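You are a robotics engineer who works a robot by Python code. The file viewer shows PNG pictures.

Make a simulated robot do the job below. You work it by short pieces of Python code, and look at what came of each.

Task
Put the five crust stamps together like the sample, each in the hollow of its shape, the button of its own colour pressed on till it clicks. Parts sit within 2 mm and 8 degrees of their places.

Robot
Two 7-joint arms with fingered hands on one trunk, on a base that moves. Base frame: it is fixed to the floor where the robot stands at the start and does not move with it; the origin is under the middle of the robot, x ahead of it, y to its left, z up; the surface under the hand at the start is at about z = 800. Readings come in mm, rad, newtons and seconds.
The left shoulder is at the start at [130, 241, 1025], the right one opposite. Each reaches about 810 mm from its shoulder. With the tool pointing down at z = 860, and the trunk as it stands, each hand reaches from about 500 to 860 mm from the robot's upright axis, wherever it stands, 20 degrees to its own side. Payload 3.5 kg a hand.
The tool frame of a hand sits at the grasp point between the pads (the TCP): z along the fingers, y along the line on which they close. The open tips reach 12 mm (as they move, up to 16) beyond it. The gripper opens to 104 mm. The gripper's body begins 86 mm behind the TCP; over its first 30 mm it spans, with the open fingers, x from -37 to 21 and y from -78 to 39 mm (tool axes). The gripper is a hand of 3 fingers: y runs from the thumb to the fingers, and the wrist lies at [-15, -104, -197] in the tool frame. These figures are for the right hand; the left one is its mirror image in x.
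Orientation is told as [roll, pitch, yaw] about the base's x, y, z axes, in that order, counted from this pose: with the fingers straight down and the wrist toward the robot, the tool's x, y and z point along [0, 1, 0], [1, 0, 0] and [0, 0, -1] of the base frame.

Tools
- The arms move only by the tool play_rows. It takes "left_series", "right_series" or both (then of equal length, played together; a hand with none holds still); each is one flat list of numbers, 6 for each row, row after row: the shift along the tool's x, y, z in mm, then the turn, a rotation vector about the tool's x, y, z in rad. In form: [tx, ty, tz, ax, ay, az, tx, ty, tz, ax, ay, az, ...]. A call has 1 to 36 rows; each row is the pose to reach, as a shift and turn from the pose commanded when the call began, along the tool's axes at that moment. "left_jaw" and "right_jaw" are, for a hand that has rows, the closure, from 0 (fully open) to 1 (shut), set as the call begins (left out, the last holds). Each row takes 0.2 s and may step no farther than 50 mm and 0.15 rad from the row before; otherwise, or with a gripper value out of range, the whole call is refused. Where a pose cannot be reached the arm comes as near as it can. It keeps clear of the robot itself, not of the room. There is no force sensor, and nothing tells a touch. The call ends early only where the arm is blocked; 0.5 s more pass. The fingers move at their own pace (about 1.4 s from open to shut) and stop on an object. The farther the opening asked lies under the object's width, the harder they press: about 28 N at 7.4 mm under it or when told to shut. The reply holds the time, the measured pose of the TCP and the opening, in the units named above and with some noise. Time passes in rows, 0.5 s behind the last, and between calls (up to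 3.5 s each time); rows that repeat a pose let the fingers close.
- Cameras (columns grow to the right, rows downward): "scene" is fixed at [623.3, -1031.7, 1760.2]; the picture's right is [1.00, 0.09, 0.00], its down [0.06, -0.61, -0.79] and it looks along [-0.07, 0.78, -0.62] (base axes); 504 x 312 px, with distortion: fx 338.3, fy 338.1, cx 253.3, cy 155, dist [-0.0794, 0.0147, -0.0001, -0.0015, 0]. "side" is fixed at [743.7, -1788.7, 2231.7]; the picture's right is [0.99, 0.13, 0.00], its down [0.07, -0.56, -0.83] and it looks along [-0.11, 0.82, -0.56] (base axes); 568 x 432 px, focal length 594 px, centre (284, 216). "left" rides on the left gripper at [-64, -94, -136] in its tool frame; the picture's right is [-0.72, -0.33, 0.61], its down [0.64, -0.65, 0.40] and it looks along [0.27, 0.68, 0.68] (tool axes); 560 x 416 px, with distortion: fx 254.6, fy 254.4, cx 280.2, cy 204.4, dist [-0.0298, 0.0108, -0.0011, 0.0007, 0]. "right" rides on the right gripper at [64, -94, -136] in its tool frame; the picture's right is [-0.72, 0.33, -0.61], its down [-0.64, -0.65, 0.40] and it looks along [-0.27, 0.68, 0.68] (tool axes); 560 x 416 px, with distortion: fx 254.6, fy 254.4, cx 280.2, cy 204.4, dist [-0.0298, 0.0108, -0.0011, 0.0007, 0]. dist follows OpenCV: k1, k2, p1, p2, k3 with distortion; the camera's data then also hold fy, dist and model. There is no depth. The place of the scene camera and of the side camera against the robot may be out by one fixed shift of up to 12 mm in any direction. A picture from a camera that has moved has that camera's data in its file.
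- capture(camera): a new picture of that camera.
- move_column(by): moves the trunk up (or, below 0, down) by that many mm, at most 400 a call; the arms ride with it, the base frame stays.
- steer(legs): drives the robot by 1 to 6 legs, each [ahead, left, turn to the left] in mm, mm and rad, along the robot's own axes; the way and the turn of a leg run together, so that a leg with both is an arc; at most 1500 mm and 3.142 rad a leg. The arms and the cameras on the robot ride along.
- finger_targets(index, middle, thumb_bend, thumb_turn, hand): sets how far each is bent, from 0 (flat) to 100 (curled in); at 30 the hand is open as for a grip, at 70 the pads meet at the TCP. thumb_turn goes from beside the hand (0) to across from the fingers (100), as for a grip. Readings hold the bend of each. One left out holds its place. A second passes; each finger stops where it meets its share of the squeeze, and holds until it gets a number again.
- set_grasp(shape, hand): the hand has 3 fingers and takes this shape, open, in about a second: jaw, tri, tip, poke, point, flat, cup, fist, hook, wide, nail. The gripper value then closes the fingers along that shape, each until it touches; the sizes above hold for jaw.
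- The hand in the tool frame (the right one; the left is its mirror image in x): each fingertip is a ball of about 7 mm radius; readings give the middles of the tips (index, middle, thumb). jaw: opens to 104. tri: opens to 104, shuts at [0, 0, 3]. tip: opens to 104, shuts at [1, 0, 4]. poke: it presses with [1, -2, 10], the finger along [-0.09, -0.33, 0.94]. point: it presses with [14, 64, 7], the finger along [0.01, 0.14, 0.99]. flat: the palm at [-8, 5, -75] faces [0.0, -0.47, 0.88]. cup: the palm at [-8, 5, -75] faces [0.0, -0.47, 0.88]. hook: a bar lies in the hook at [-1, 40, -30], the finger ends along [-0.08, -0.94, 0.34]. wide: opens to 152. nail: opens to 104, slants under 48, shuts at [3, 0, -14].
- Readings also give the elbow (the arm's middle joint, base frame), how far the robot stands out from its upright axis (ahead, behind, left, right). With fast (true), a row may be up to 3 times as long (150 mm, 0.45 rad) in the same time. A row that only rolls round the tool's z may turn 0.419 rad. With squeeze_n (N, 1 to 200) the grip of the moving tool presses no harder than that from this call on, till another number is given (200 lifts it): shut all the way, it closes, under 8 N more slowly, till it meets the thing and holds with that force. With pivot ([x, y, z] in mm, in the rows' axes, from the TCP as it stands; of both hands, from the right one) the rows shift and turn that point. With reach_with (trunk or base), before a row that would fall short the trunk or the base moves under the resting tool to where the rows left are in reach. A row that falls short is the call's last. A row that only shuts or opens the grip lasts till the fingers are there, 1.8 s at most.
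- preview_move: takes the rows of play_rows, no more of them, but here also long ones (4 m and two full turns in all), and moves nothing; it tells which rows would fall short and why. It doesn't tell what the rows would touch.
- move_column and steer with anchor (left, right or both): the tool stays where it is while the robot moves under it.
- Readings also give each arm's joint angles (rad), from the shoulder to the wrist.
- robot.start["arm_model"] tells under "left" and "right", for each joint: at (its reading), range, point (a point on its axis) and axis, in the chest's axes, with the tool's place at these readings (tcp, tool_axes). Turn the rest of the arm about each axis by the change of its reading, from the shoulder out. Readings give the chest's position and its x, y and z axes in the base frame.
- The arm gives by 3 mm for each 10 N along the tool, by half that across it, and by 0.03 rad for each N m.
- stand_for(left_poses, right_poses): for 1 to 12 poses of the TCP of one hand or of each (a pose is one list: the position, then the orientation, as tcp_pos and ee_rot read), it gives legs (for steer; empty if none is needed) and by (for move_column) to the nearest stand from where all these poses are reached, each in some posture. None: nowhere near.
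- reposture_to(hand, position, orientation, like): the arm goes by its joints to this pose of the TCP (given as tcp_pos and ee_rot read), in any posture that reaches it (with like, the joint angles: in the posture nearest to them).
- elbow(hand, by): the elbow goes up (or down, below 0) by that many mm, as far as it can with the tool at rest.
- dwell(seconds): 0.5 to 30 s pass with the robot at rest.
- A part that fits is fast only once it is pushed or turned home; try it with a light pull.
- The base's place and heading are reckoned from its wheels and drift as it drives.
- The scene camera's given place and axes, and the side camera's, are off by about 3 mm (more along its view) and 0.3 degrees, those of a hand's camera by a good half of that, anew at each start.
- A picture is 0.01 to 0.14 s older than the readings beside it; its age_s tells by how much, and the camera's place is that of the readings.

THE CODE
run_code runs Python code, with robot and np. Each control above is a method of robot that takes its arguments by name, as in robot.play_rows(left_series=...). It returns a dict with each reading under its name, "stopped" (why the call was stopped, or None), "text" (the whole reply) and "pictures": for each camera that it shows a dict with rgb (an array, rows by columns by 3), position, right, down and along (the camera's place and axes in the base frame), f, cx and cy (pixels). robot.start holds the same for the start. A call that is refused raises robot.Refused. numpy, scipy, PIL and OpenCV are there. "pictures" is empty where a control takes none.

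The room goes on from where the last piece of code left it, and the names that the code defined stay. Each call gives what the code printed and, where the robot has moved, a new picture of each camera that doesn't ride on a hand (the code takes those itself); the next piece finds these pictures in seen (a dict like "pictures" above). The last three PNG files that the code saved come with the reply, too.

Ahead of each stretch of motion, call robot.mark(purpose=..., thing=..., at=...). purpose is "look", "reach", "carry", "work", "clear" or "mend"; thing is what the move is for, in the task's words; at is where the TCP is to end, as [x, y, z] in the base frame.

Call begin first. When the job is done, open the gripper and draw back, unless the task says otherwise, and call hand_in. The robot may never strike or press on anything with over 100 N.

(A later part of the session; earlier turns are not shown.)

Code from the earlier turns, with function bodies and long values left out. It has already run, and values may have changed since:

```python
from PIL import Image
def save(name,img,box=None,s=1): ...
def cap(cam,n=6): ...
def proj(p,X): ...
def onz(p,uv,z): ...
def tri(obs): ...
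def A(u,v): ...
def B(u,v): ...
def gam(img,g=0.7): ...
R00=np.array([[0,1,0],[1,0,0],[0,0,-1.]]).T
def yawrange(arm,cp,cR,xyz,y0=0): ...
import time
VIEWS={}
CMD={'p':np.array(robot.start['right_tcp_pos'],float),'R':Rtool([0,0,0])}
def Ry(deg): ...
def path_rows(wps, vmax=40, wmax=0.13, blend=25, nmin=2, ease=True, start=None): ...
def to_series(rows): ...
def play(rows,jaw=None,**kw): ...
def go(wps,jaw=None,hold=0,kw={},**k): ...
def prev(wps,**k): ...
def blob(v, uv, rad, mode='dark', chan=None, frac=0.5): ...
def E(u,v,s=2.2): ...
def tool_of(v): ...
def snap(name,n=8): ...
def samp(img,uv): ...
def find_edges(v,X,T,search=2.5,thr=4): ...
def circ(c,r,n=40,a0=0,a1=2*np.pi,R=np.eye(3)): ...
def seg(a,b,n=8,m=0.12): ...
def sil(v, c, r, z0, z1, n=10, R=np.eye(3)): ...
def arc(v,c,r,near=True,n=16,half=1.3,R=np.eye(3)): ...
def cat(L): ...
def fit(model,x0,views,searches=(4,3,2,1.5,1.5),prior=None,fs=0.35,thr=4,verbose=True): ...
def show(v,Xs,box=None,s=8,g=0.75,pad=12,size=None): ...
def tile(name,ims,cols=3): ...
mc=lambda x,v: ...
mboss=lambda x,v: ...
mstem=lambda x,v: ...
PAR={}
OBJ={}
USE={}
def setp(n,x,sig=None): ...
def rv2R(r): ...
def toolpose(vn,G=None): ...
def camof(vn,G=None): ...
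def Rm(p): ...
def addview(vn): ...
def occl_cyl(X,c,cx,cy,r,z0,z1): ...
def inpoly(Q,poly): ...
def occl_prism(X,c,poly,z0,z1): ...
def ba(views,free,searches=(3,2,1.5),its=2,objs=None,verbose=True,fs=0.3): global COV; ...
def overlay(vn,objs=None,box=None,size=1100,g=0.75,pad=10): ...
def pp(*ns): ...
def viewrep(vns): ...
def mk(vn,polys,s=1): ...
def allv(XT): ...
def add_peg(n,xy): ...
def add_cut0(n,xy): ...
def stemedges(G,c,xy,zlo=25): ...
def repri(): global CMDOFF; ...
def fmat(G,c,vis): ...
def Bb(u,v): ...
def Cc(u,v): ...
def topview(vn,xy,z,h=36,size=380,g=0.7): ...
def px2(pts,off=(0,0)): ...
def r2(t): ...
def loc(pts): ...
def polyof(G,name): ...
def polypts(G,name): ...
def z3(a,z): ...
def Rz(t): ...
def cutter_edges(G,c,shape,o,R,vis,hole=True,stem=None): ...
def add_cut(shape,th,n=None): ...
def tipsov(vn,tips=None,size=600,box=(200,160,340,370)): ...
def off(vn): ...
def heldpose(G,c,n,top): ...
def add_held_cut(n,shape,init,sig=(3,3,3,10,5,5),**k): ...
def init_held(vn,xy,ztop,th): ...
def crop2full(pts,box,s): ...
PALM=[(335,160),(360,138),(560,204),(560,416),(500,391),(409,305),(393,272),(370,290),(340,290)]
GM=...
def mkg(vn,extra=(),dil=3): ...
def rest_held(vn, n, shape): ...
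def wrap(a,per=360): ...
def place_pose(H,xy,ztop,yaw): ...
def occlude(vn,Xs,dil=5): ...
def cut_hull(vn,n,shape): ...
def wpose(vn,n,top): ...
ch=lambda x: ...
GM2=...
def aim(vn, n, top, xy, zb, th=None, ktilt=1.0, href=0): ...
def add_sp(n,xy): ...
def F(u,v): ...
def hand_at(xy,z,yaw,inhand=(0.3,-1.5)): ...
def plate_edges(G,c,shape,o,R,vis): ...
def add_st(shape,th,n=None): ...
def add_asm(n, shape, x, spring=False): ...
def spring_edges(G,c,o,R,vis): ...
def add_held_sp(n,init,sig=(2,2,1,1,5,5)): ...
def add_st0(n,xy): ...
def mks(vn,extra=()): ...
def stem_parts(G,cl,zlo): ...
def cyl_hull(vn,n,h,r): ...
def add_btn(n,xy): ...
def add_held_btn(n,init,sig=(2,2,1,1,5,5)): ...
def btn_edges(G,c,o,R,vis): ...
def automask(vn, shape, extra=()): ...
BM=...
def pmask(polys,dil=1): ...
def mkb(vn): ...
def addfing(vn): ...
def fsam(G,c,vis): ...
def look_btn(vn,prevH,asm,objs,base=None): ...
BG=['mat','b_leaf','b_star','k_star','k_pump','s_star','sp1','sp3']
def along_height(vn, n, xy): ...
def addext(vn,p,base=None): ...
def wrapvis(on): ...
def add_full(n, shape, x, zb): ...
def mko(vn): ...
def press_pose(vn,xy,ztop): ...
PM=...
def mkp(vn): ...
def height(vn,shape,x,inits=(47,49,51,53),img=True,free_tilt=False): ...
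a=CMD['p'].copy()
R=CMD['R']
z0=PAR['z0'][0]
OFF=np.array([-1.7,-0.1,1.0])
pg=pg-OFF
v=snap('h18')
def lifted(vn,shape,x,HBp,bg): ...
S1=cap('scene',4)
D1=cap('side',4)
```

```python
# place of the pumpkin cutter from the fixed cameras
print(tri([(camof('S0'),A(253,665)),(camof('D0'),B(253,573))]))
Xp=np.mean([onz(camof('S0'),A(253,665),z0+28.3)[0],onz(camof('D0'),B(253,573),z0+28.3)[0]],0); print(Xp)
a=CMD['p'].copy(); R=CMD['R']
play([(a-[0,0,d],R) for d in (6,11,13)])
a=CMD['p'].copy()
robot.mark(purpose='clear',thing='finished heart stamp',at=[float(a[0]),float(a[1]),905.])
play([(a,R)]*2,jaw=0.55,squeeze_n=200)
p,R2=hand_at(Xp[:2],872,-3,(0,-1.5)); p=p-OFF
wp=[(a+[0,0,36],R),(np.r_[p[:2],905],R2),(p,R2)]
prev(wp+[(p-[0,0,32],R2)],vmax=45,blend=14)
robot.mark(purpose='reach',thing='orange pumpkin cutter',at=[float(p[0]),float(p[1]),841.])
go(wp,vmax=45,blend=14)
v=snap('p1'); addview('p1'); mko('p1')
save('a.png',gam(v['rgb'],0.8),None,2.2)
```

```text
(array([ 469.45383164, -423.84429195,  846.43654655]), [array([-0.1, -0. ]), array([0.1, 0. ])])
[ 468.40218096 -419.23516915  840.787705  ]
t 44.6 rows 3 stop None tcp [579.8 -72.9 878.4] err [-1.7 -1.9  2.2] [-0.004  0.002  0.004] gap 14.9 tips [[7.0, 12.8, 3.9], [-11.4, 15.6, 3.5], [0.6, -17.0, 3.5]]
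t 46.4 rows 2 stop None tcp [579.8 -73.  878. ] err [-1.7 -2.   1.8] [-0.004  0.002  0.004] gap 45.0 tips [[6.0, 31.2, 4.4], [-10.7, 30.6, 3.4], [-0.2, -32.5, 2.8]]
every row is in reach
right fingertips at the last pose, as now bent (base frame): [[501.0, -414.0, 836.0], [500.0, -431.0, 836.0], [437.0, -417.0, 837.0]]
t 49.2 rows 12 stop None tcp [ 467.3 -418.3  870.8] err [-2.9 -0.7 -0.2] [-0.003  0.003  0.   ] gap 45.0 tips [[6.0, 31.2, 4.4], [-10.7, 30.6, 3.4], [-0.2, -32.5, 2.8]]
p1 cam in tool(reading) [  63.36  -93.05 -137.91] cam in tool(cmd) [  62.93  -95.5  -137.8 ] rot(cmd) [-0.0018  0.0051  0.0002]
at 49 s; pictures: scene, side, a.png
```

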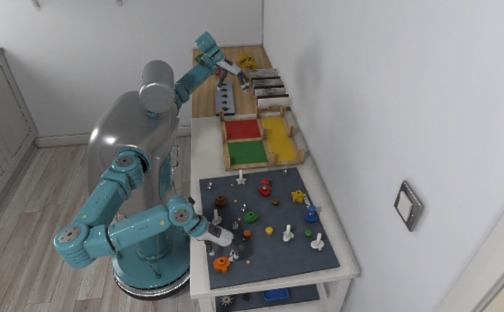

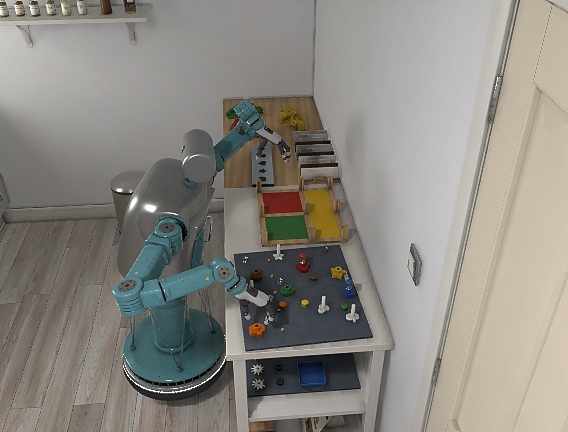

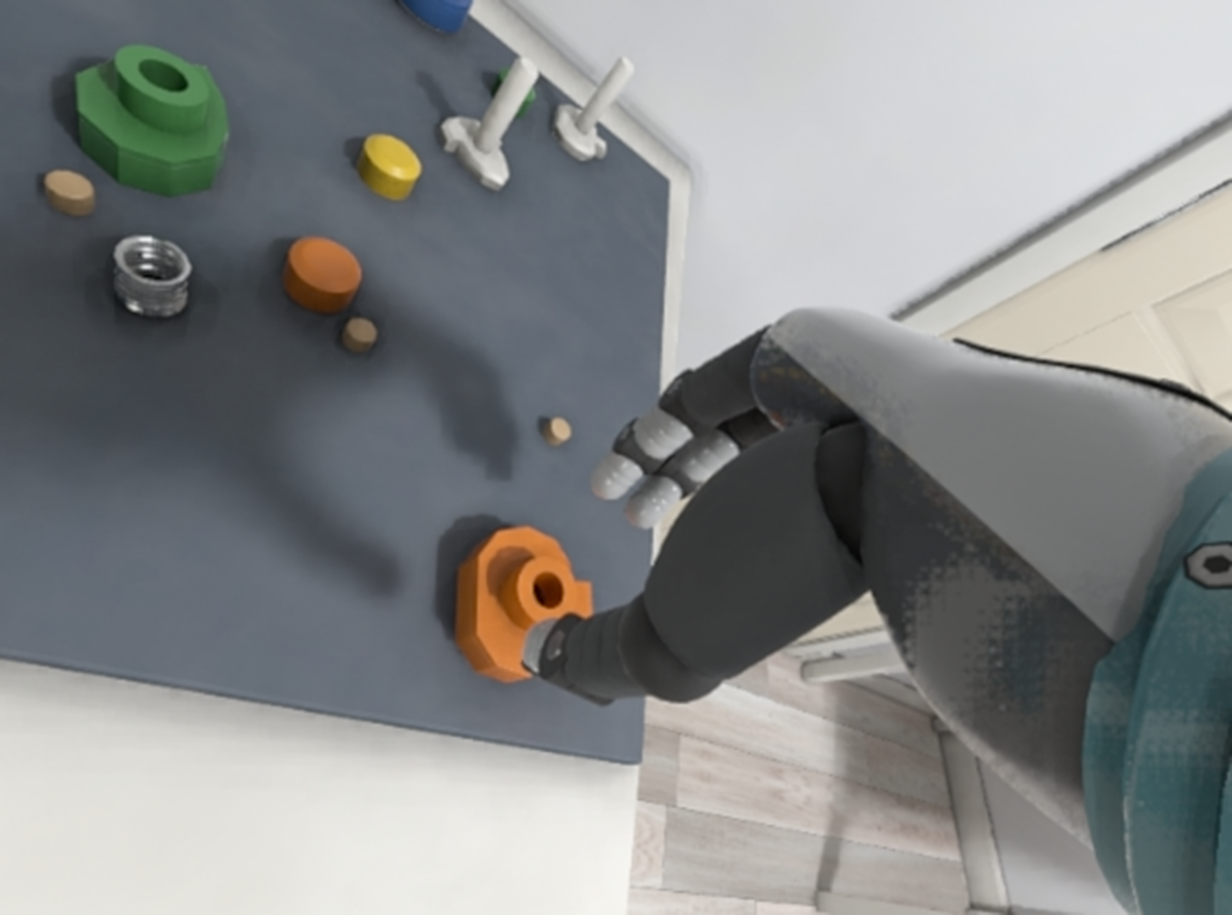

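```python
PAR['peg4']=(PAR['peg3']+PAR['peg5'])/2
add_cut0('b_pump',Xp[:2])
USE['p1']=['mat','b_leaf','k_star','k_pump','s_acorn','s_pump','peg3','peg4','peg5','sp4','b_pump']
ba(['p1'],lambda k:k in('v:p1','b_pump','peg4','sp4'),searches=(5,4,3,2,1.5)); pp('b_pump','sp4','peg4'); viewrep(['p1'])
z0=PAR['z0'][0]
tile('a.png',[topview('p1',PAR['b_pump'],z0+16.4,size=600),topview('h10',PAR['s_pump'],z0+5.5,size=600),topview('S0',PAR['b_pump'],z0+16.4,size=600),topview('h10',PAR['s_pump'],z0,size=600)],2)
tile('b.png',[topview('h10',PAR['s_acorn'],z0+5.5,size=600),topview('h10',PAR['s_acorn'],z0,size=600),topview('p1',PAR['s_acorn'],z0+3,size=600),topview('R0',PAR['b_pump'],z0+16.4,size=600)],2)
```

```text
p1 mat:40/0.15 b_leaf:126/0.16 k_star:81/0.13 k_pump:82/0.17 s_acorn:65/0.13 s_pump:63/0.11 peg3:20/0.16 peg4:20/0.04 peg5:20/0.05 sp4:74/0.19 b_pump:55/0.14
  b_pump [ 466.48 -421.09    0.  ] +-[  0.16   0.19 100.  ]
  sp4 [ 487.4  -262.13] +-[0.16 0.15]
  peg4 [ 523.36 -314.68] +-[0.18 0.16]
p1 fit [ 468.38 -418.13  872.05] | cam [-0.4 -0.7  0.4 -1.2  0.2  0.8] | read [-1.1 -0.2 -1.2 -2.3 -1.7  1. ] | cmd [ 1.8  0.5 -1.   0.6 -4.9  0.7]
at 49 s; pictures: a.png, b.png
```

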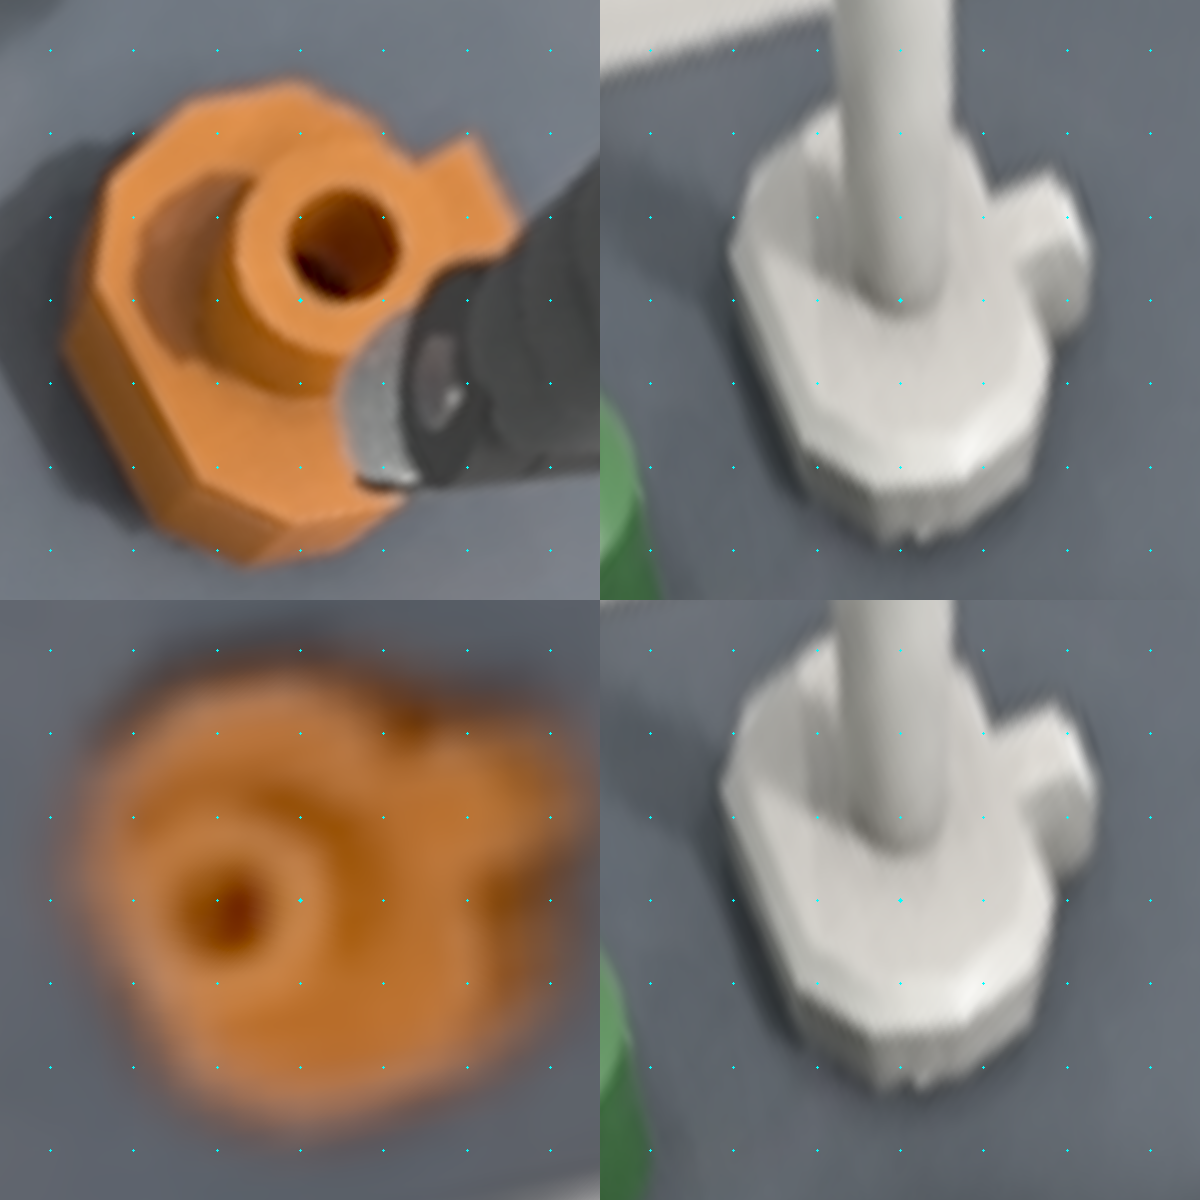

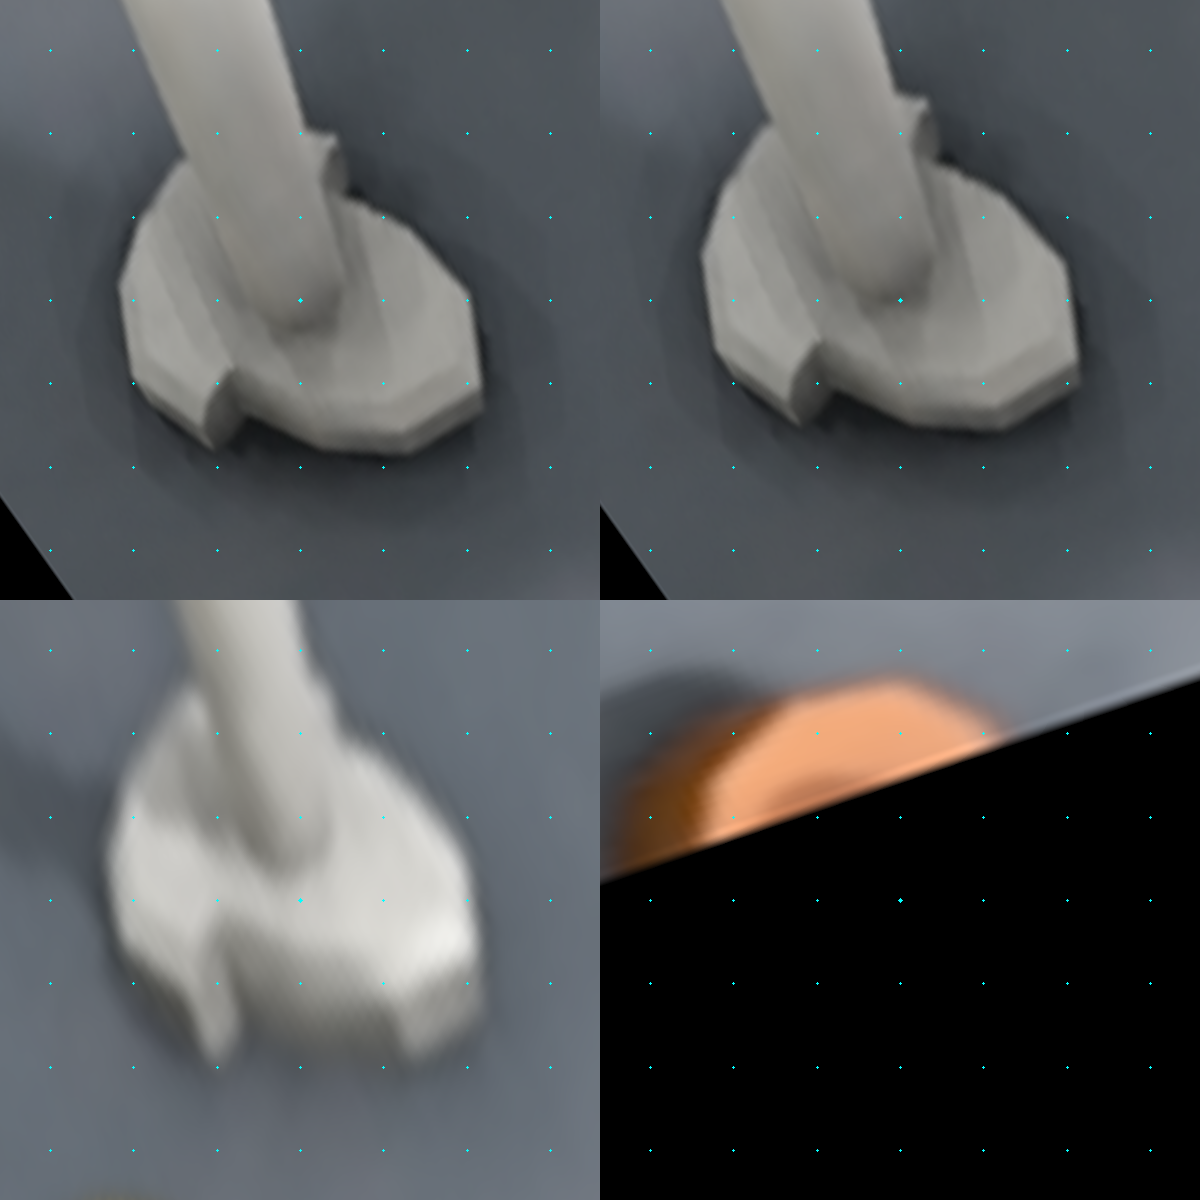

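```python
def px3(pts,off=(0,0)): return np.array([((300-(v-off[1]))/8.333,(300-(u-off[0]))/8.333) for u,v in pts])
print(np.round(px3([(472,136),(520,222),(418,163),(383,125),(298,79),(190,103),(108,182),(95,275),(197,478),(285,522),(400,505)])@r2(-63.3),1).tolist())
print(np.round(px3([(1052,168),(1092,245),(992,200),(960,135),(838,103),(755,172),(730,252),(803,443),(875,485),(962,478),(1030,440),(1050,355)],(600,0))@r2(-69.1),1).tolist())
print(np.round(px3([(484,385),(470,293),(410,228),(345,195),(335,133),(187,160),(138,222),(119,290),(132,372),(205,420),(232,385),(325,425),(405,428)])@r2(-115),1).tolist())
```

```text
[[27.3, 8.3], [27.8, -3.5], [20.0, 8.3], [18.3, 14.3], [11.7, 23.8], [-1.2, 27.1], [-14.2, 23.0], [-20.6, 13.7], [-20.6, -13.5], [-13.6, -23.0], [-0.3, -27.4]]
[[22.7, 8.3], [23.9, -2.1], [14.6, 7.3], [13.8, 15.9], [1.5, 24.7], [-10.8, 20.6], [-17.0, 12.7], [-17.0, -11.9], [-10.7, -19.7], [-0.7, -22.6], [8.6, -21.3], [14.5, -12.6]]
[[24.3, 0.1], [18.1, 9.4], [8.3, 13.4], [-0.4, 13.7], [-4.7, 19.9], [-19.4, 9.5], [-21.6, 0.3], [-20.2, -8.1], [-14.6, -16.4], [-4.2, -17.9], [-3.1, -12.7], [9.1, -12.3], [17.9, -8.6]]
at 49 s; pictures: none, as the robot has not moved
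```

```python
def polyof(G,name):
    a=G[name]
    if 'star' in name:
        t=np.arange(10)*np.pi/5; r=np.tile(a[:2],5); return np.c_[r*np.cos(t),r*np.sin(t)]
    if 'pump' in name:
        s=a[:8].reshape(-1,2); h=a[8:].reshape(-1,2); return np.r_[s,h,h[::-1]*[1,-1]]
    h=a[1:-1].reshape(-1,2); return np.r_[[[a[0],0]],h,[[a[-1],0]],h[::-1]*[1,-1]]
setp('P_pump',[20,-6,27.8,-3.8,27.3,8.3,20,8.3, 18.3,14.3,11.7,23.8,-1,27.2,-14,23,-20.6,13.6],1.2)
setp('Q_pump',[15.5,-3,23.5,-1.5,23,5,15.5,4.5, 14.5,12.6,8.8,20.8,-0.7,22.8,-11,19.5,-16.8,11.8],1.2)
setp('Q_acorn',[24.2,17.9,8.8,8.9,12.6,-2.5,13,-4.2,18.5,-14.6,16.4,-20.2,8,-21.4],1.2)
add_cut('pump',-63.3); wrapvis('b_pump'); add_st('pump',-69.1); add_st('acorn',-115)
VP=['R0','h1','h2','h7','h10','h11','p1']
ba(VP,lambda k:k in('b_pump','s_pump','s_acorn','P_pump','Q_pump','Q_acorn'),objs=['b_pump','s_pump','s_acorn'],searches=(2.5,2,1.5,1.5))
VS=[v for v in VIEWS if v in USE and not VIEWS[v].get('ext') and v not in('h15','h18')]; repri(); t=time.time(); ba(VS,lambda n:n not in('sample',),searches=(1.5,),verbose=False); print(time.time()-t)
pp('b_pump','s_pump','s_acorn','P_pump','Q_pump','Q_acorn','dpl','z0','mount','sp4','k_pump')
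tile('a.png',[overlay('p1',['b_pump'],size=430,pad=4),overlay('h10',['s_pump'],size=430,pad=4),overlay('p1',['s_pump'],size=430,pad=4),overlay('h10',['s_acorn'],size=430,pad=4),overlay('p1',['s_acorn'],size=430,pad=4),overlay('R0',['s_pump'],size=430,pad=4)])
```

```text
R0 s_acorn:83/0.15 s_pump:88/0.19
h1 s_acorn:49/0.11
h2 s_acorn:78/0.20
h7 s_acorn:32/0.47
h10 s_acorn:81/0.08 s_pump:92/0.16
h11 s_acorn:80/0.06 s_pump:92/0.13
p1 s_acorn:84/0.15 s_pump:97/0.15 b_pump:123/0.10
5.790268182754517
  b_pump [ 466.25 -420.94  -62.24] +-[0.37 0.38 0.72]
  s_pump [ 775.89 -312.95  -67.8 ] +-[0.3  0.22 0.89]
  s_acorn [ 673.48 -286.1  -114.7 ] +-[0.24 0.19 0.49]
  P_pump [ 20.    -6.    27.58  -3.81  26.97   7.96  20.     7.84  18.19  14.22  11.49  23.34  -1.11  27.19 -13.49  23.41 -21.03  13.25] +-[1.2  1.2  1.05 1.2  0.62 0.75 1.2  0.75 0.83 1.02 0.8  0.59 0.78 0.28 0.58 0.35 0.13 0.57]
  Q_pump [ 13.76  -2.64  23.04  -1.35  22.53   5.71  15.08   5.37  13.4   12.35   8.93  19.96  -1.28  22.49 -11.09  19.71 -15.34  12.72] +-[0.45 0.84 0.92 1.07 0.92 0.81 0.78 0.83 0.41 0.87 0.59 0.56 0.91 0.37 0.57 0.52 0.15 0.78]
  Q_acorn [ 23.97  18.12   8.68   8.28  12.85  -2.53  12.92  -4.33  18.92 -14.33  16.7  -19.84   8.14 -20.78] +-[0.25 0.4  0.37 0.65 0.19 0.93 0.2  0.88 0.33 0.35 0.32 0.35 0.64 0.3 ]
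  dpl [6.43 6.99 2.  ] +-[0.16 2.   1.  ]
  z0 [812.45] +-[0.5]
  mount [-0.77 -0.84  0.3  -0.78  0.08  0.58] +-[0.29 0.33 0.51 0.12 0.11 0.18]
  sp4 [ 487.25 -262.11] +-[0.31 0.29]
  k_pump [ 533.01 -290.37] +-[0.27 0.26]
at 49 s; pictures: a.png
```

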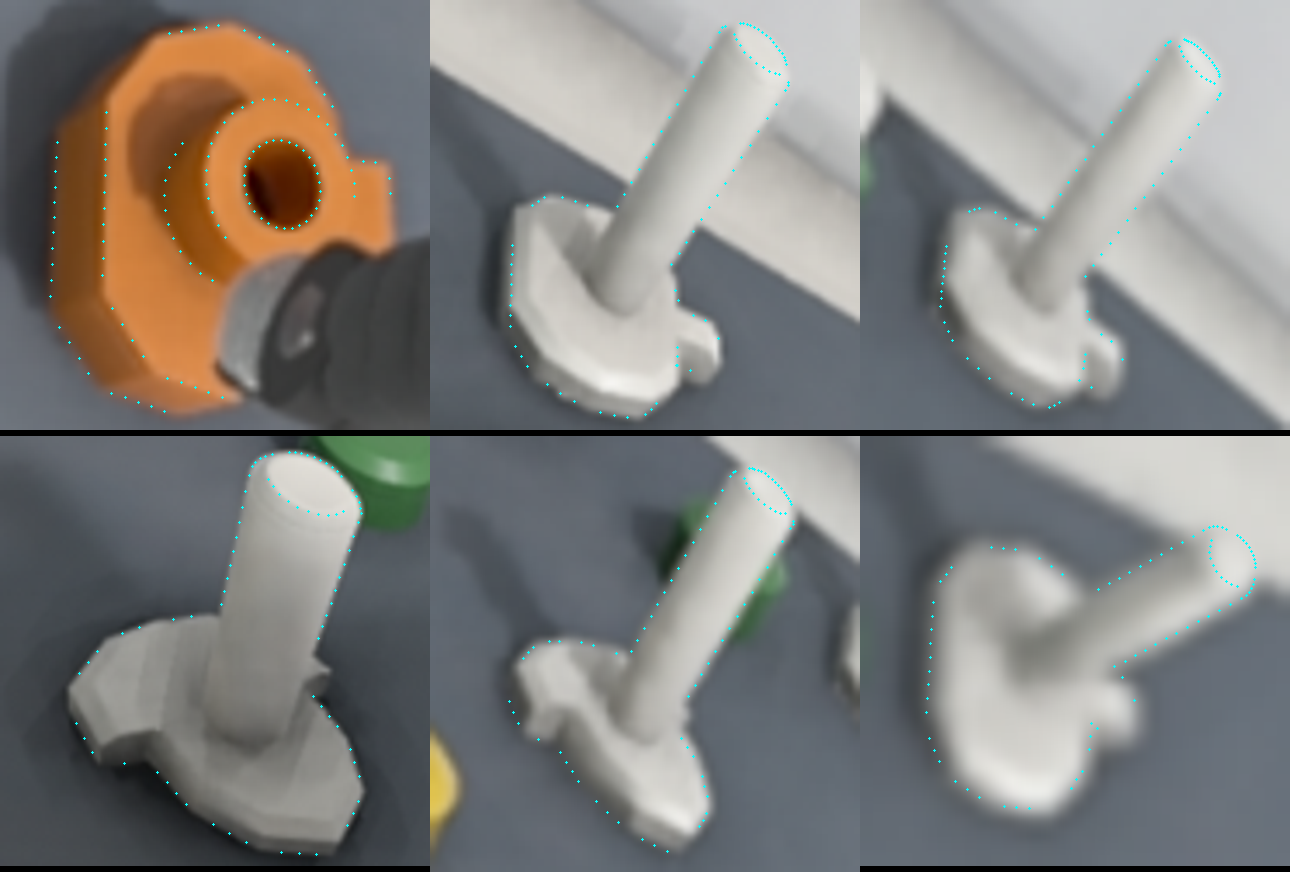

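```python
def cmd_for(vn,p):
    tp,_=toolpose(vn); return VIEWS[vn]['cmd']['p']+(np.array(p)-tp)
def mkc(vn): VIEWS[vn]['mask']=pmask([PALM,GM,GM2],3)
def grab_cut(shape,vprev,vn,bg,R=None,sq=12,move=True):
    z0=PAR['z0'][0]; R=CMD['R'] if R is None else R; b=PAR['b_'+shape]
    if move:
        t=np.array([*b[:2],z0+28.0])-(R@R00.T)@[0.3,-1.5,0]
        go([(cmd_for(vprev,t)-[0,0,0.5],R)],vmax=22)
    play([(CMD['p'],CMD['R'])],jaw=1.0,squeeze_n=sq)
    v=snap(vn); v['contact']=True; addview(vn); mkc(vn); USE[vn]=list(bg)
    ba([vn],lambda k:k=='v:'+vn,searches=(4,3,2),verbose=False)
    H=rest_held(vn,'H_'+vn,shape); viewrep([vn])
    Image.fromarray(overlay(vn,['tmp_H_'+vn],size=700,pad=14)).save('b.png'); return H
HH=grab_cut('pump','p1','p2',['mat','b_leaf','k_star','k_pump','s_acorn','s_pump','peg3','peg4','peg5','sp4'])
```

```text
t 50.3 rows 3 stop None tcp [ 465.8 -419.2  840.4] err [-2.1 -0.3  1.3] [-0.001  0.003  0.   ] gap 45.0 tips [[6.0, 31.2, 4.4], [-10.7, 30.6, 3.4], [-0.2, -32.5, 2.8]]
t 51.8 rows 1 stop None tcp [ 466.  -419.2  840.2] err [-1.9 -0.3  1.1] [-0.001  0.003  0.   ] gap 14.0 tips [[6.3, 9.2, 3.8], [-12.0, 14.9, 4.0], [-0.1, -17.0, 2.9]]
p2 cam in tool(reading) [  65.44  -93.04 -136.19] cam in tool(cmd) [  65.11  -94.53 -137.5 ] rot(cmd) [-0.0016  0.006   0.0007]
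p2 mat:38/0.32 b_leaf:60/0.13 k_star:82/0.19 k_pump:81/0.15 s_acorn:68/0.19 s_pump:98/0.19 peg3:20/0.17 peg4:20/0.07 peg5:20/0.06 sp4:74/0.24 tmp_H_p2:36/0.66
moved [ -0.3   -0.85 -11.46] in hand [ -0.73  -3.63   0.32 -70.66   0.05  -0.24]
p2 fit [ 466.86 -418.2   840.76] | cam [-0.2  0.3 -0.6 -1.   1.7  1.3] | read [-0.9 -1.  -0.6 -0.2 -1.2  1. ] | cmd [ 1.  -0.7 -1.7  0.7 -4.3  0.6]
at 52 s; pictures: scene, side, b.png
```

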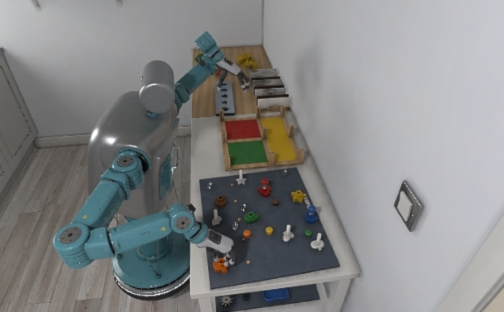

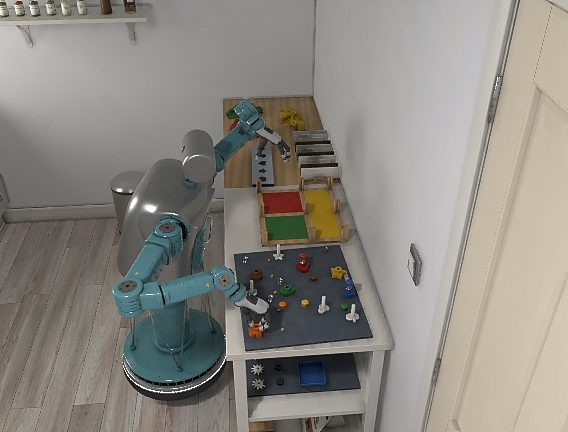

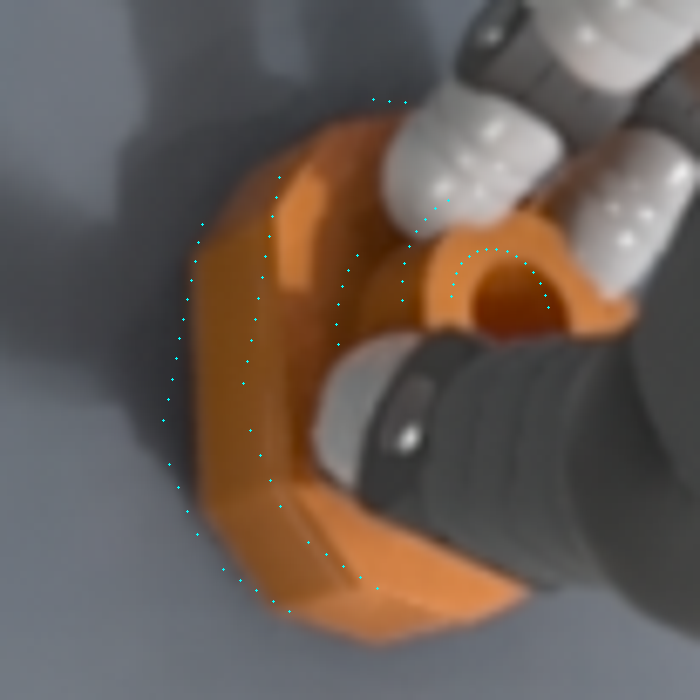

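```python
def multi(vn,n,starts,setter,searches=(3,2,1.5),free=None):
    res=[]
    for s in starts:
        setter(s); st=ba([vn],free or (lambda k:k==n),objs=[n],searches=searches,verbose=False).get((vn,n),(1,9))
        c=camof(vn); X,T,V=OBJ[n]['f'](PAR,c,True); uv,nn,w=find_edges(c,X[V],T[V],1.5); r=((proj(c,X[V])-uv)*nn).sum(1)
        res.append((float((w*np.exp(-(r/0.5)**2)).sum()),st,PAR[n].copy()))
    res.sort(key=lambda r:-r[0])
    for r in res[:3]: print(round(r[0],1),r[1],np.round(r[2],2))
    PAR[n]=res[0][2]; return PAR[n]
def rest_held(vn,n,shape):
    m='tmp_'+n; b=PAR['b_'+shape]; USE[vn]=[o for o in USE[vn] if o not in(n,m)]+[m]
    def st(s): setp(m,s,[3,3,10]); add_cut(shape,s[2],m)
    multi(vn,m,[b+[dx,dy,0] for dx in(-3,0,3) for dy in(-3,0,3)],st)
    p,R=toolpose(vn); Rh=R@R00.T; Rl=Rh.T@Rz(PAR[m][2]); th=np.degrees(np.arctan2(Rl[1,0],Rl[0,0])); zl=Rl[:,2]
    a=np.array([*(Rh.T@(np.array([*PAR[m][:2],PAR['z0'][0]+PAR['dcut'][0]])-p)),th,-np.degrees(zl[1]),np.degrees(zl[0])])
    print('moved',np.round(PAR[m]-b,2),'in hand',np.round(a,2)); return a
HH=rest_held('p2','H_p2','pump')
Image.fromarray(overlay('p2',['tmp_H_p2'],size=800,pad=14)).save('b.png')
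```

```text
37.6 (70, 0.3380928154057884) [ 465.78 -424.32  -60.22]
34.8 (68, 0.41411377962848983) [ 466.03 -424.42  -60.09]
19.0 (58, 0.6193148068523782) [ 464.81 -424.31  -62.82]
moved [-0.47 -3.39  2.02] in hand [ -0.76  -6.17   0.32 -57.19   0.05  -0.24]
at 52 s; pictures: b.png
```

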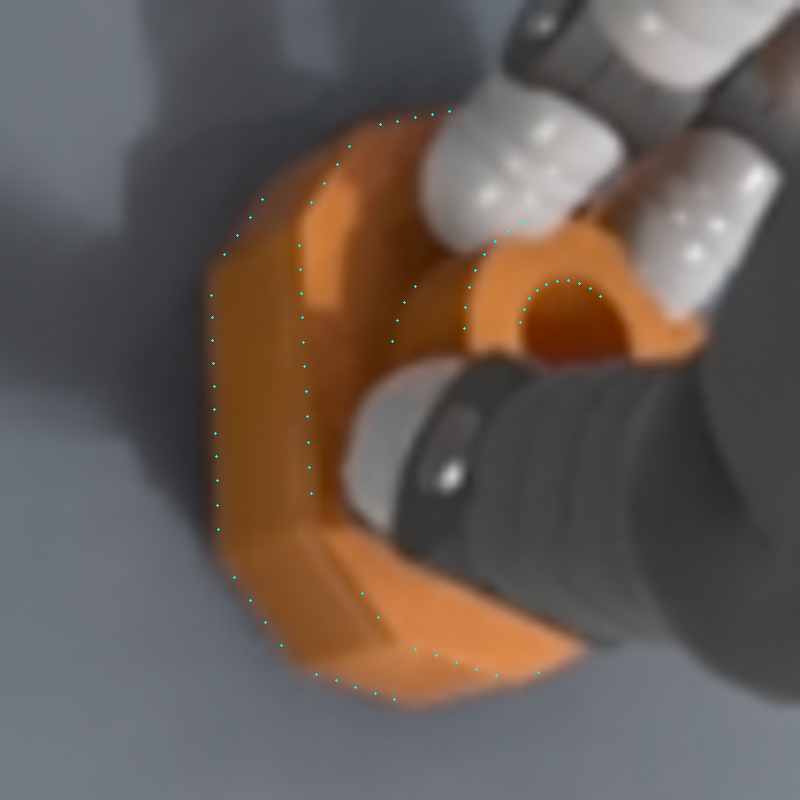

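```python
PAR['b_pump2']=PAR['tmp_H_p2'].copy(); b_old=PAR['b_pump'].copy()
R=CMD['R']; t=np.array([*PAR['b_pump2'][:2],PAR['z0'][0]+28.0])-(R@R00.T)@[0.3,-0.7,0]; c=cmd_for('p2',t); print(c-CMD['p'])
robot.mark(purpose='mend',thing='orange pumpkin cutter sits off centre in the fingers: grip anew',at=[float(x) for x in t])
a=CMD['p'].copy()
play([(a,R),(a,R),((a+c)/2,R),(c,R)],jaw=0.64)
def open_check(vn,on,adder,bg,ztop):
    v=snap(vn); addview(vn); VIEWS[vn]['mask']=pmask([PALM,[(u-3,w+6) for u,w in BM]],3); addfing(vn); VIEWS[vn]['nomask']=[on]
    adder(on); USE[vn]=list(bg)+[on]
    ba([vn],lambda k:k=='v:'+vn,objs=bg,searches=(4,3,2),verbose=False)
    ba([vn],lambda k:k in('v:'+vn,on),searches=(3,2,1.5)); viewrep([vn])
    H=np.array(init_held(vn,PAR[on][:2],PAR['z0'][0]+ztop,0)); print(on,np.round(PAR[on],2),'in hand',np.round(H[:3],2))
    Image.fromarray(overlay(vn,[on],size=700,pad=14)).save('b.png'); return H
def adc(shape,x):
    def f(on): setp(on,x,[3,3,10]); add_cut(shape,x[2],on)
    return f
BGP=['mat','b_leaf','k_star','k_pump','s_acorn','s_pump','peg3','peg4','peg5','sp4']
H=open_check('p3','b_pump3',adc('pump',PAR['b_pump2']),BGP,28.3)
```

```text
[-1.34670082 -5.40478422 -0.30206727]
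t 54.1 rows 4 stop None tcp [ 465.1 -424.5  838.3] err [-1.4 -0.2 -0.5] [-0.001  0.003  0.   ] gap 36.4 tips [[5.8, 25.4, 4.4], [-11.2, 24.9, 3.4], [-0.4, -25.6, 3.1]]
p3 cam in tool(reading) [  64.5   -93.7  -137.18] cam in tool(cmd) [  64.3   -94.75 -136.9 ] rot(cmd) [-0.0006  0.0052  0.0011]
p3 mat:37/0.14 b_leaf:41/0.13 k_star:81/0.16 k_pump:82/0.12 s_acorn:54/0.15 s_pump:84/0.18 peg3:20/0.22 peg4:20/0.13 peg5:20/0.11 sp4:73/0.26 b_pump3:110/0.16
p3 fit [ 465.16 -424.03  839.89] | cam [ 0.   0.1 -0.6 -0.2  1.3  1.9] | read [-0.1 -0.5 -1.6 -0.4 -0.9  1.1] | cmd [ 1.4 -0.2 -1.1  0.4 -3.9  0.8]
b_pump3 [ 465.83 -425.18  -60.06] in hand [ 0.73 -1.12  0.86]
at 54 s; pictures: scene, side, b.png
```

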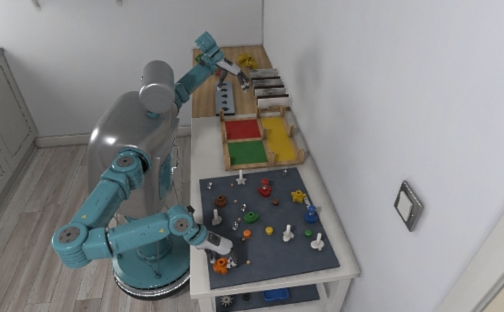

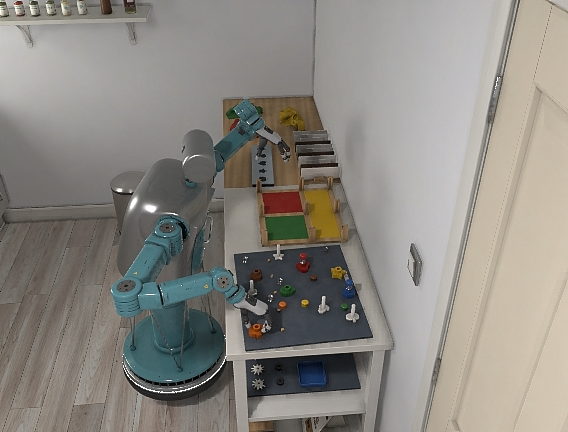

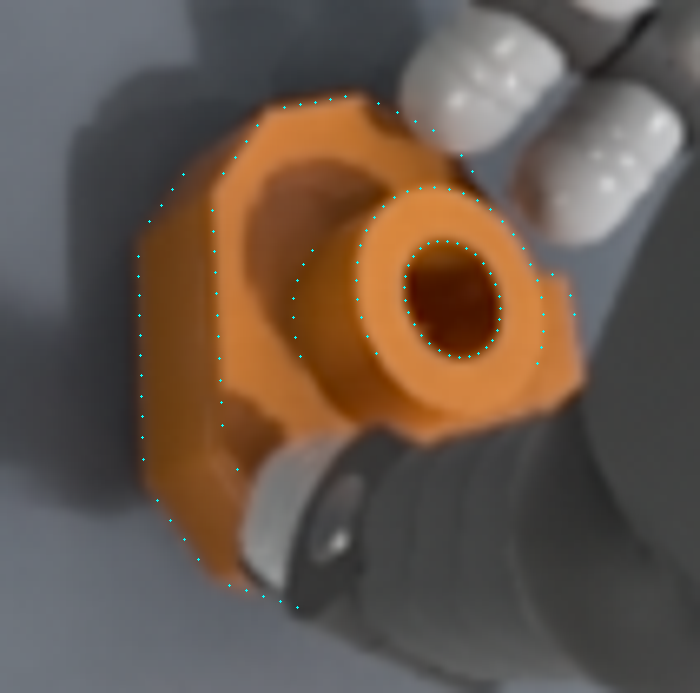

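```python
def rest_held(vn,n,shape,b=None):
    m='tmp_'+n; b=PAR['b_'+shape] if b is None else b; USE[vn]=[o for o in USE[vn] if o not in(n,m)]+[m]
    def st(s): setp(m,s,[3,3,10]); add_cut(shape,s[2],m)
    multi(vn,m,[b+[dx,dy,0] for dx in(-2,0,2) for dy in(-2,0,2)],st)
    p,R=toolpose(vn); Rh=R@R00.T; Rl=Rh.T@Rz(PAR[m][2]); th=np.degrees(np.arctan2(Rl[1,0],Rl[0,0])); zl=Rl[:,2]
    a=np.array([*(Rh.T@(np.array([*PAR[m][:2],PAR['z0'][0]+PAR['dcut'][0]])-p)),th,-np.degrees(zl[1]),np.degrees(zl[0])])
    print('moved',np.round(PAR[m]-b,2),'in hand',np.round(a,2)); return a
def close_cut(shape,vn,bg,b,sq=12,d=None):
    rows=[(CMD['p'],CMD['R'])]
    if d is not None: play([(CMD['p']+d,CMD['R'])],jaw=1.0,squeeze_n=sq)
    play([(CMD['p'],CMD['R'])],jaw=1.0,squeeze_n=sq)
    v=snap(vn); v['contact']=True; addview(vn); mkc(vn); USE[vn]=list(bg)
    ba([vn],lambda k:k=='v:'+vn,searches=(4,3,2),verbose=False)
    H=rest_held(vn,'H_'+vn,shape,b); viewrep([vn])
    Image.fromarray(overlay(vn,['tmp_H_'+vn],size=700,pad=14)).save('b.png'); return H
HH=close_cut('pump','p4',BGP,PAR['b_pump3'])
```

```text
t 55.4 rows 1 stop None tcp [ 465.2 -424.4  838.4] err [-1.3 -0.1 -0.4] [-0.003  0.003  0.   ] gap 19.3 tips [[6.1, 16.4, 4.9], [-11.5, 16.6, 3.7], [-0.2, -15.9, 2.2]]
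p4 cam in tool(reading) [  64.23  -93.7  -137.31] cam in tool(cmd) [  64.41  -94.65 -137.  ] rot(cmd) [-0.001   0.0053  0.0012]
53.3 (71, 0.1474556240163061) [ 467.17 -425.8   -59.76]
53.2 (71, 0.14533141927193982) [ 467.17 -425.81  -59.73]
53.2 (71, 0.14403849014106235) [ 467.17 -425.8   -59.82]
moved [ 1.34 -0.62  0.3 ] in hand [  2.03  -1.76   1.01 -56.72   0.07  -0.24]
p4 fit [ 465.22 -423.94  840.08] | cam [ 0.1  0.1 -0.7  0.1  1.1  2. ] | read [-0.  -0.5 -1.7 -1.8 -1.1  1.1] | cmd [ 1.3 -0.3 -1.3  1.  -4.3  0.8]
at 55 s; pictures: scene, side, b.png
```

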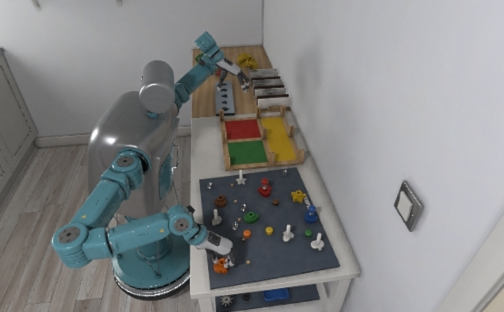

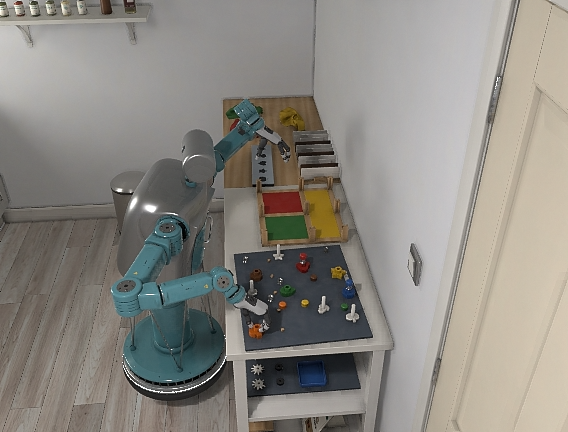

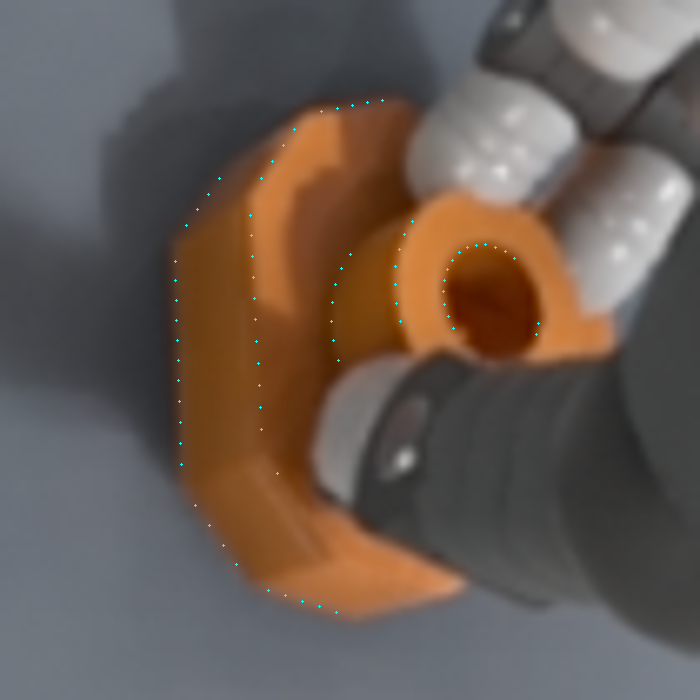

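```python
def carry(p,R,zc,vmax=42,blend=14,dn=None):
    a=CMD['p'].copy(); Ra=CMD['R']
    return go([(np.r_[a[:2],zc],Ra),(np.r_[p[:2],zc],R),(p,R)],vmax=vmax,blend=blend)
def look_cut(vn,shape,H,bg,sig=(1.5,1.5,0.6,4,3,3),hole=True,full=True):
    v=snap(vn); addview(vn); mkc(vn); n='H_'+vn; s='s_'+shape
    if not hole: v['contact']=True
    add_held_cut(n,shape,H,sig=sig,hole=hole); occlude(vn,cut_hull(vn,n,shape))
    USE[vn]=list(bg)+[n]
    ba([vn],lambda k:k=='v:'+vn,objs=bg,searches=(5,4,3,2),verbose=False)
    multi(vn,n,[np.array(H)+[dx,dy,0,0,0,0] for dx,dy in((0,0),(1.5,0),(-1.5,0),(0,1.5),(0,-1.5))],lambda x: PAR.__setitem__(n,np.array(x,float)))
    occlude(vn,cut_hull(vn,n,shape))
    t='t_'+vn; setp(t,PAR[s],[2,2,6]); add_st(shape,PAR[s][2],t); USE[vn].append(t)
    ba([vn],lambda k:k in('v:'+vn,n,t),searches=(2.5,2,1.5)); pp(n,s,t); viewrep([vn])
    o,R,th=wpose(vn,n,PAR['dcut'][0]); print('bottom',np.round(o,2),'ceiling',np.round(o+R[:,2]*13,2),'top',np.round(o+R[:,2]*28,2),round(th,1),'over mat %.1f'%(o[2]-PAR['z0'][0]))
    Image.fromarray(overlay(vn,[n,t],size=900,pad=8)).save('b.png'); save('a.png',gam(v['rgb'],0.8),None,2.2)
z0=PAR['z0'][0]; OFF=np.array([-1.5,0,0.8])
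yaw=wrap(-68.3-HH[3]); p,R=place_pose(HH,PAR['s_pump'][:2],z0+28.3+54,yaw); print(yaw,p)
prev([(CMD['p']+[0,0,70],CMD['R']),(p+[0,0,14],R),(p-[0,0,54],R)])
robot.mark(purpose='carry',thing='orange pumpkin cutter onto the pumpkin stamp',at=[float(p[0]),float(p[1]),840.])
carry(p-OFF,R,909)
BGQ=['mat','s_acorn','k_leaf','b_star','k_acorn','k_star']
look_cut('p5','pump',HH,BGQ)
```

```text
-11.584583896237717 [ 774.2496831  -310.81650115  893.74487784]
every row is in reach
right fingertips at the last pose, as now bent (base frame): [[790.0, -309.0, 837.0], [788.0, -326.0, 837.0], [758.0, -308.0, 838.0]]
t 58.3 rows 12 stop None tcp [ 772.7 -312.5  894.6] err [-3.  -1.7  1.7] [-0.007 -0.001 -0.002] gap 17.1 tips [[6.1, 16.4, 4.9], [-11.3, 15.9, 3.7], [0.4, -15.0, 3.0]]
p5 cam in tool(reading) [  65.28  -94.72 -135.45] cam in tool(cmd) [  64.14  -97.52 -136.46] rot(cmd) [-0.0042  0.0023 -0.0004]
53.6 (71, 0.13920262851840245) [  2.53  -2.21   0.98 -55.    -0.97   1.16]
53.5 (71, 0.1415561883882099) [  2.53  -2.21   0.99 -54.97  -0.97   1.17]
53.5 (71, 0.1239930233623857) [  2.53  -2.21   0.99 -55.04  -1.01   1.17]
p5 mat:24/0.65 s_acorn:18/0.42 k_leaf:74/0.16 H_p5:71/0.14 t_p5:26/0.09
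  H_p5 [  2.52  -2.21   1.   -54.99  -0.98   1.16] +-[0.31 0.19 0.45 0.81 0.45 0.52]
  s_pump [ 775.89 -312.95  -67.8 ] 
  t_p5 [ 775.78 -313.53  -68.05] +-[0.21 0.19 1.08]
p5 fit [ 773.47 -311.27  893.96] | cam [-1.5  0.7 -0.4  1.8  2.1  1.1] | read [-0.8 -1.2  0.6 -1.3 -0.8 -0.3] | cmd [ 2.3  0.5 -1.   5.9 -0.2  1.5]
bottom [ 774.82 -314.47  866.36] ceiling [ 775.13 -314.23  879.36] top [ 775.48 -313.95  894.35] -66.7 over mat 53.9
at 58 s; pictures: scene, side, b.png, a.png
```

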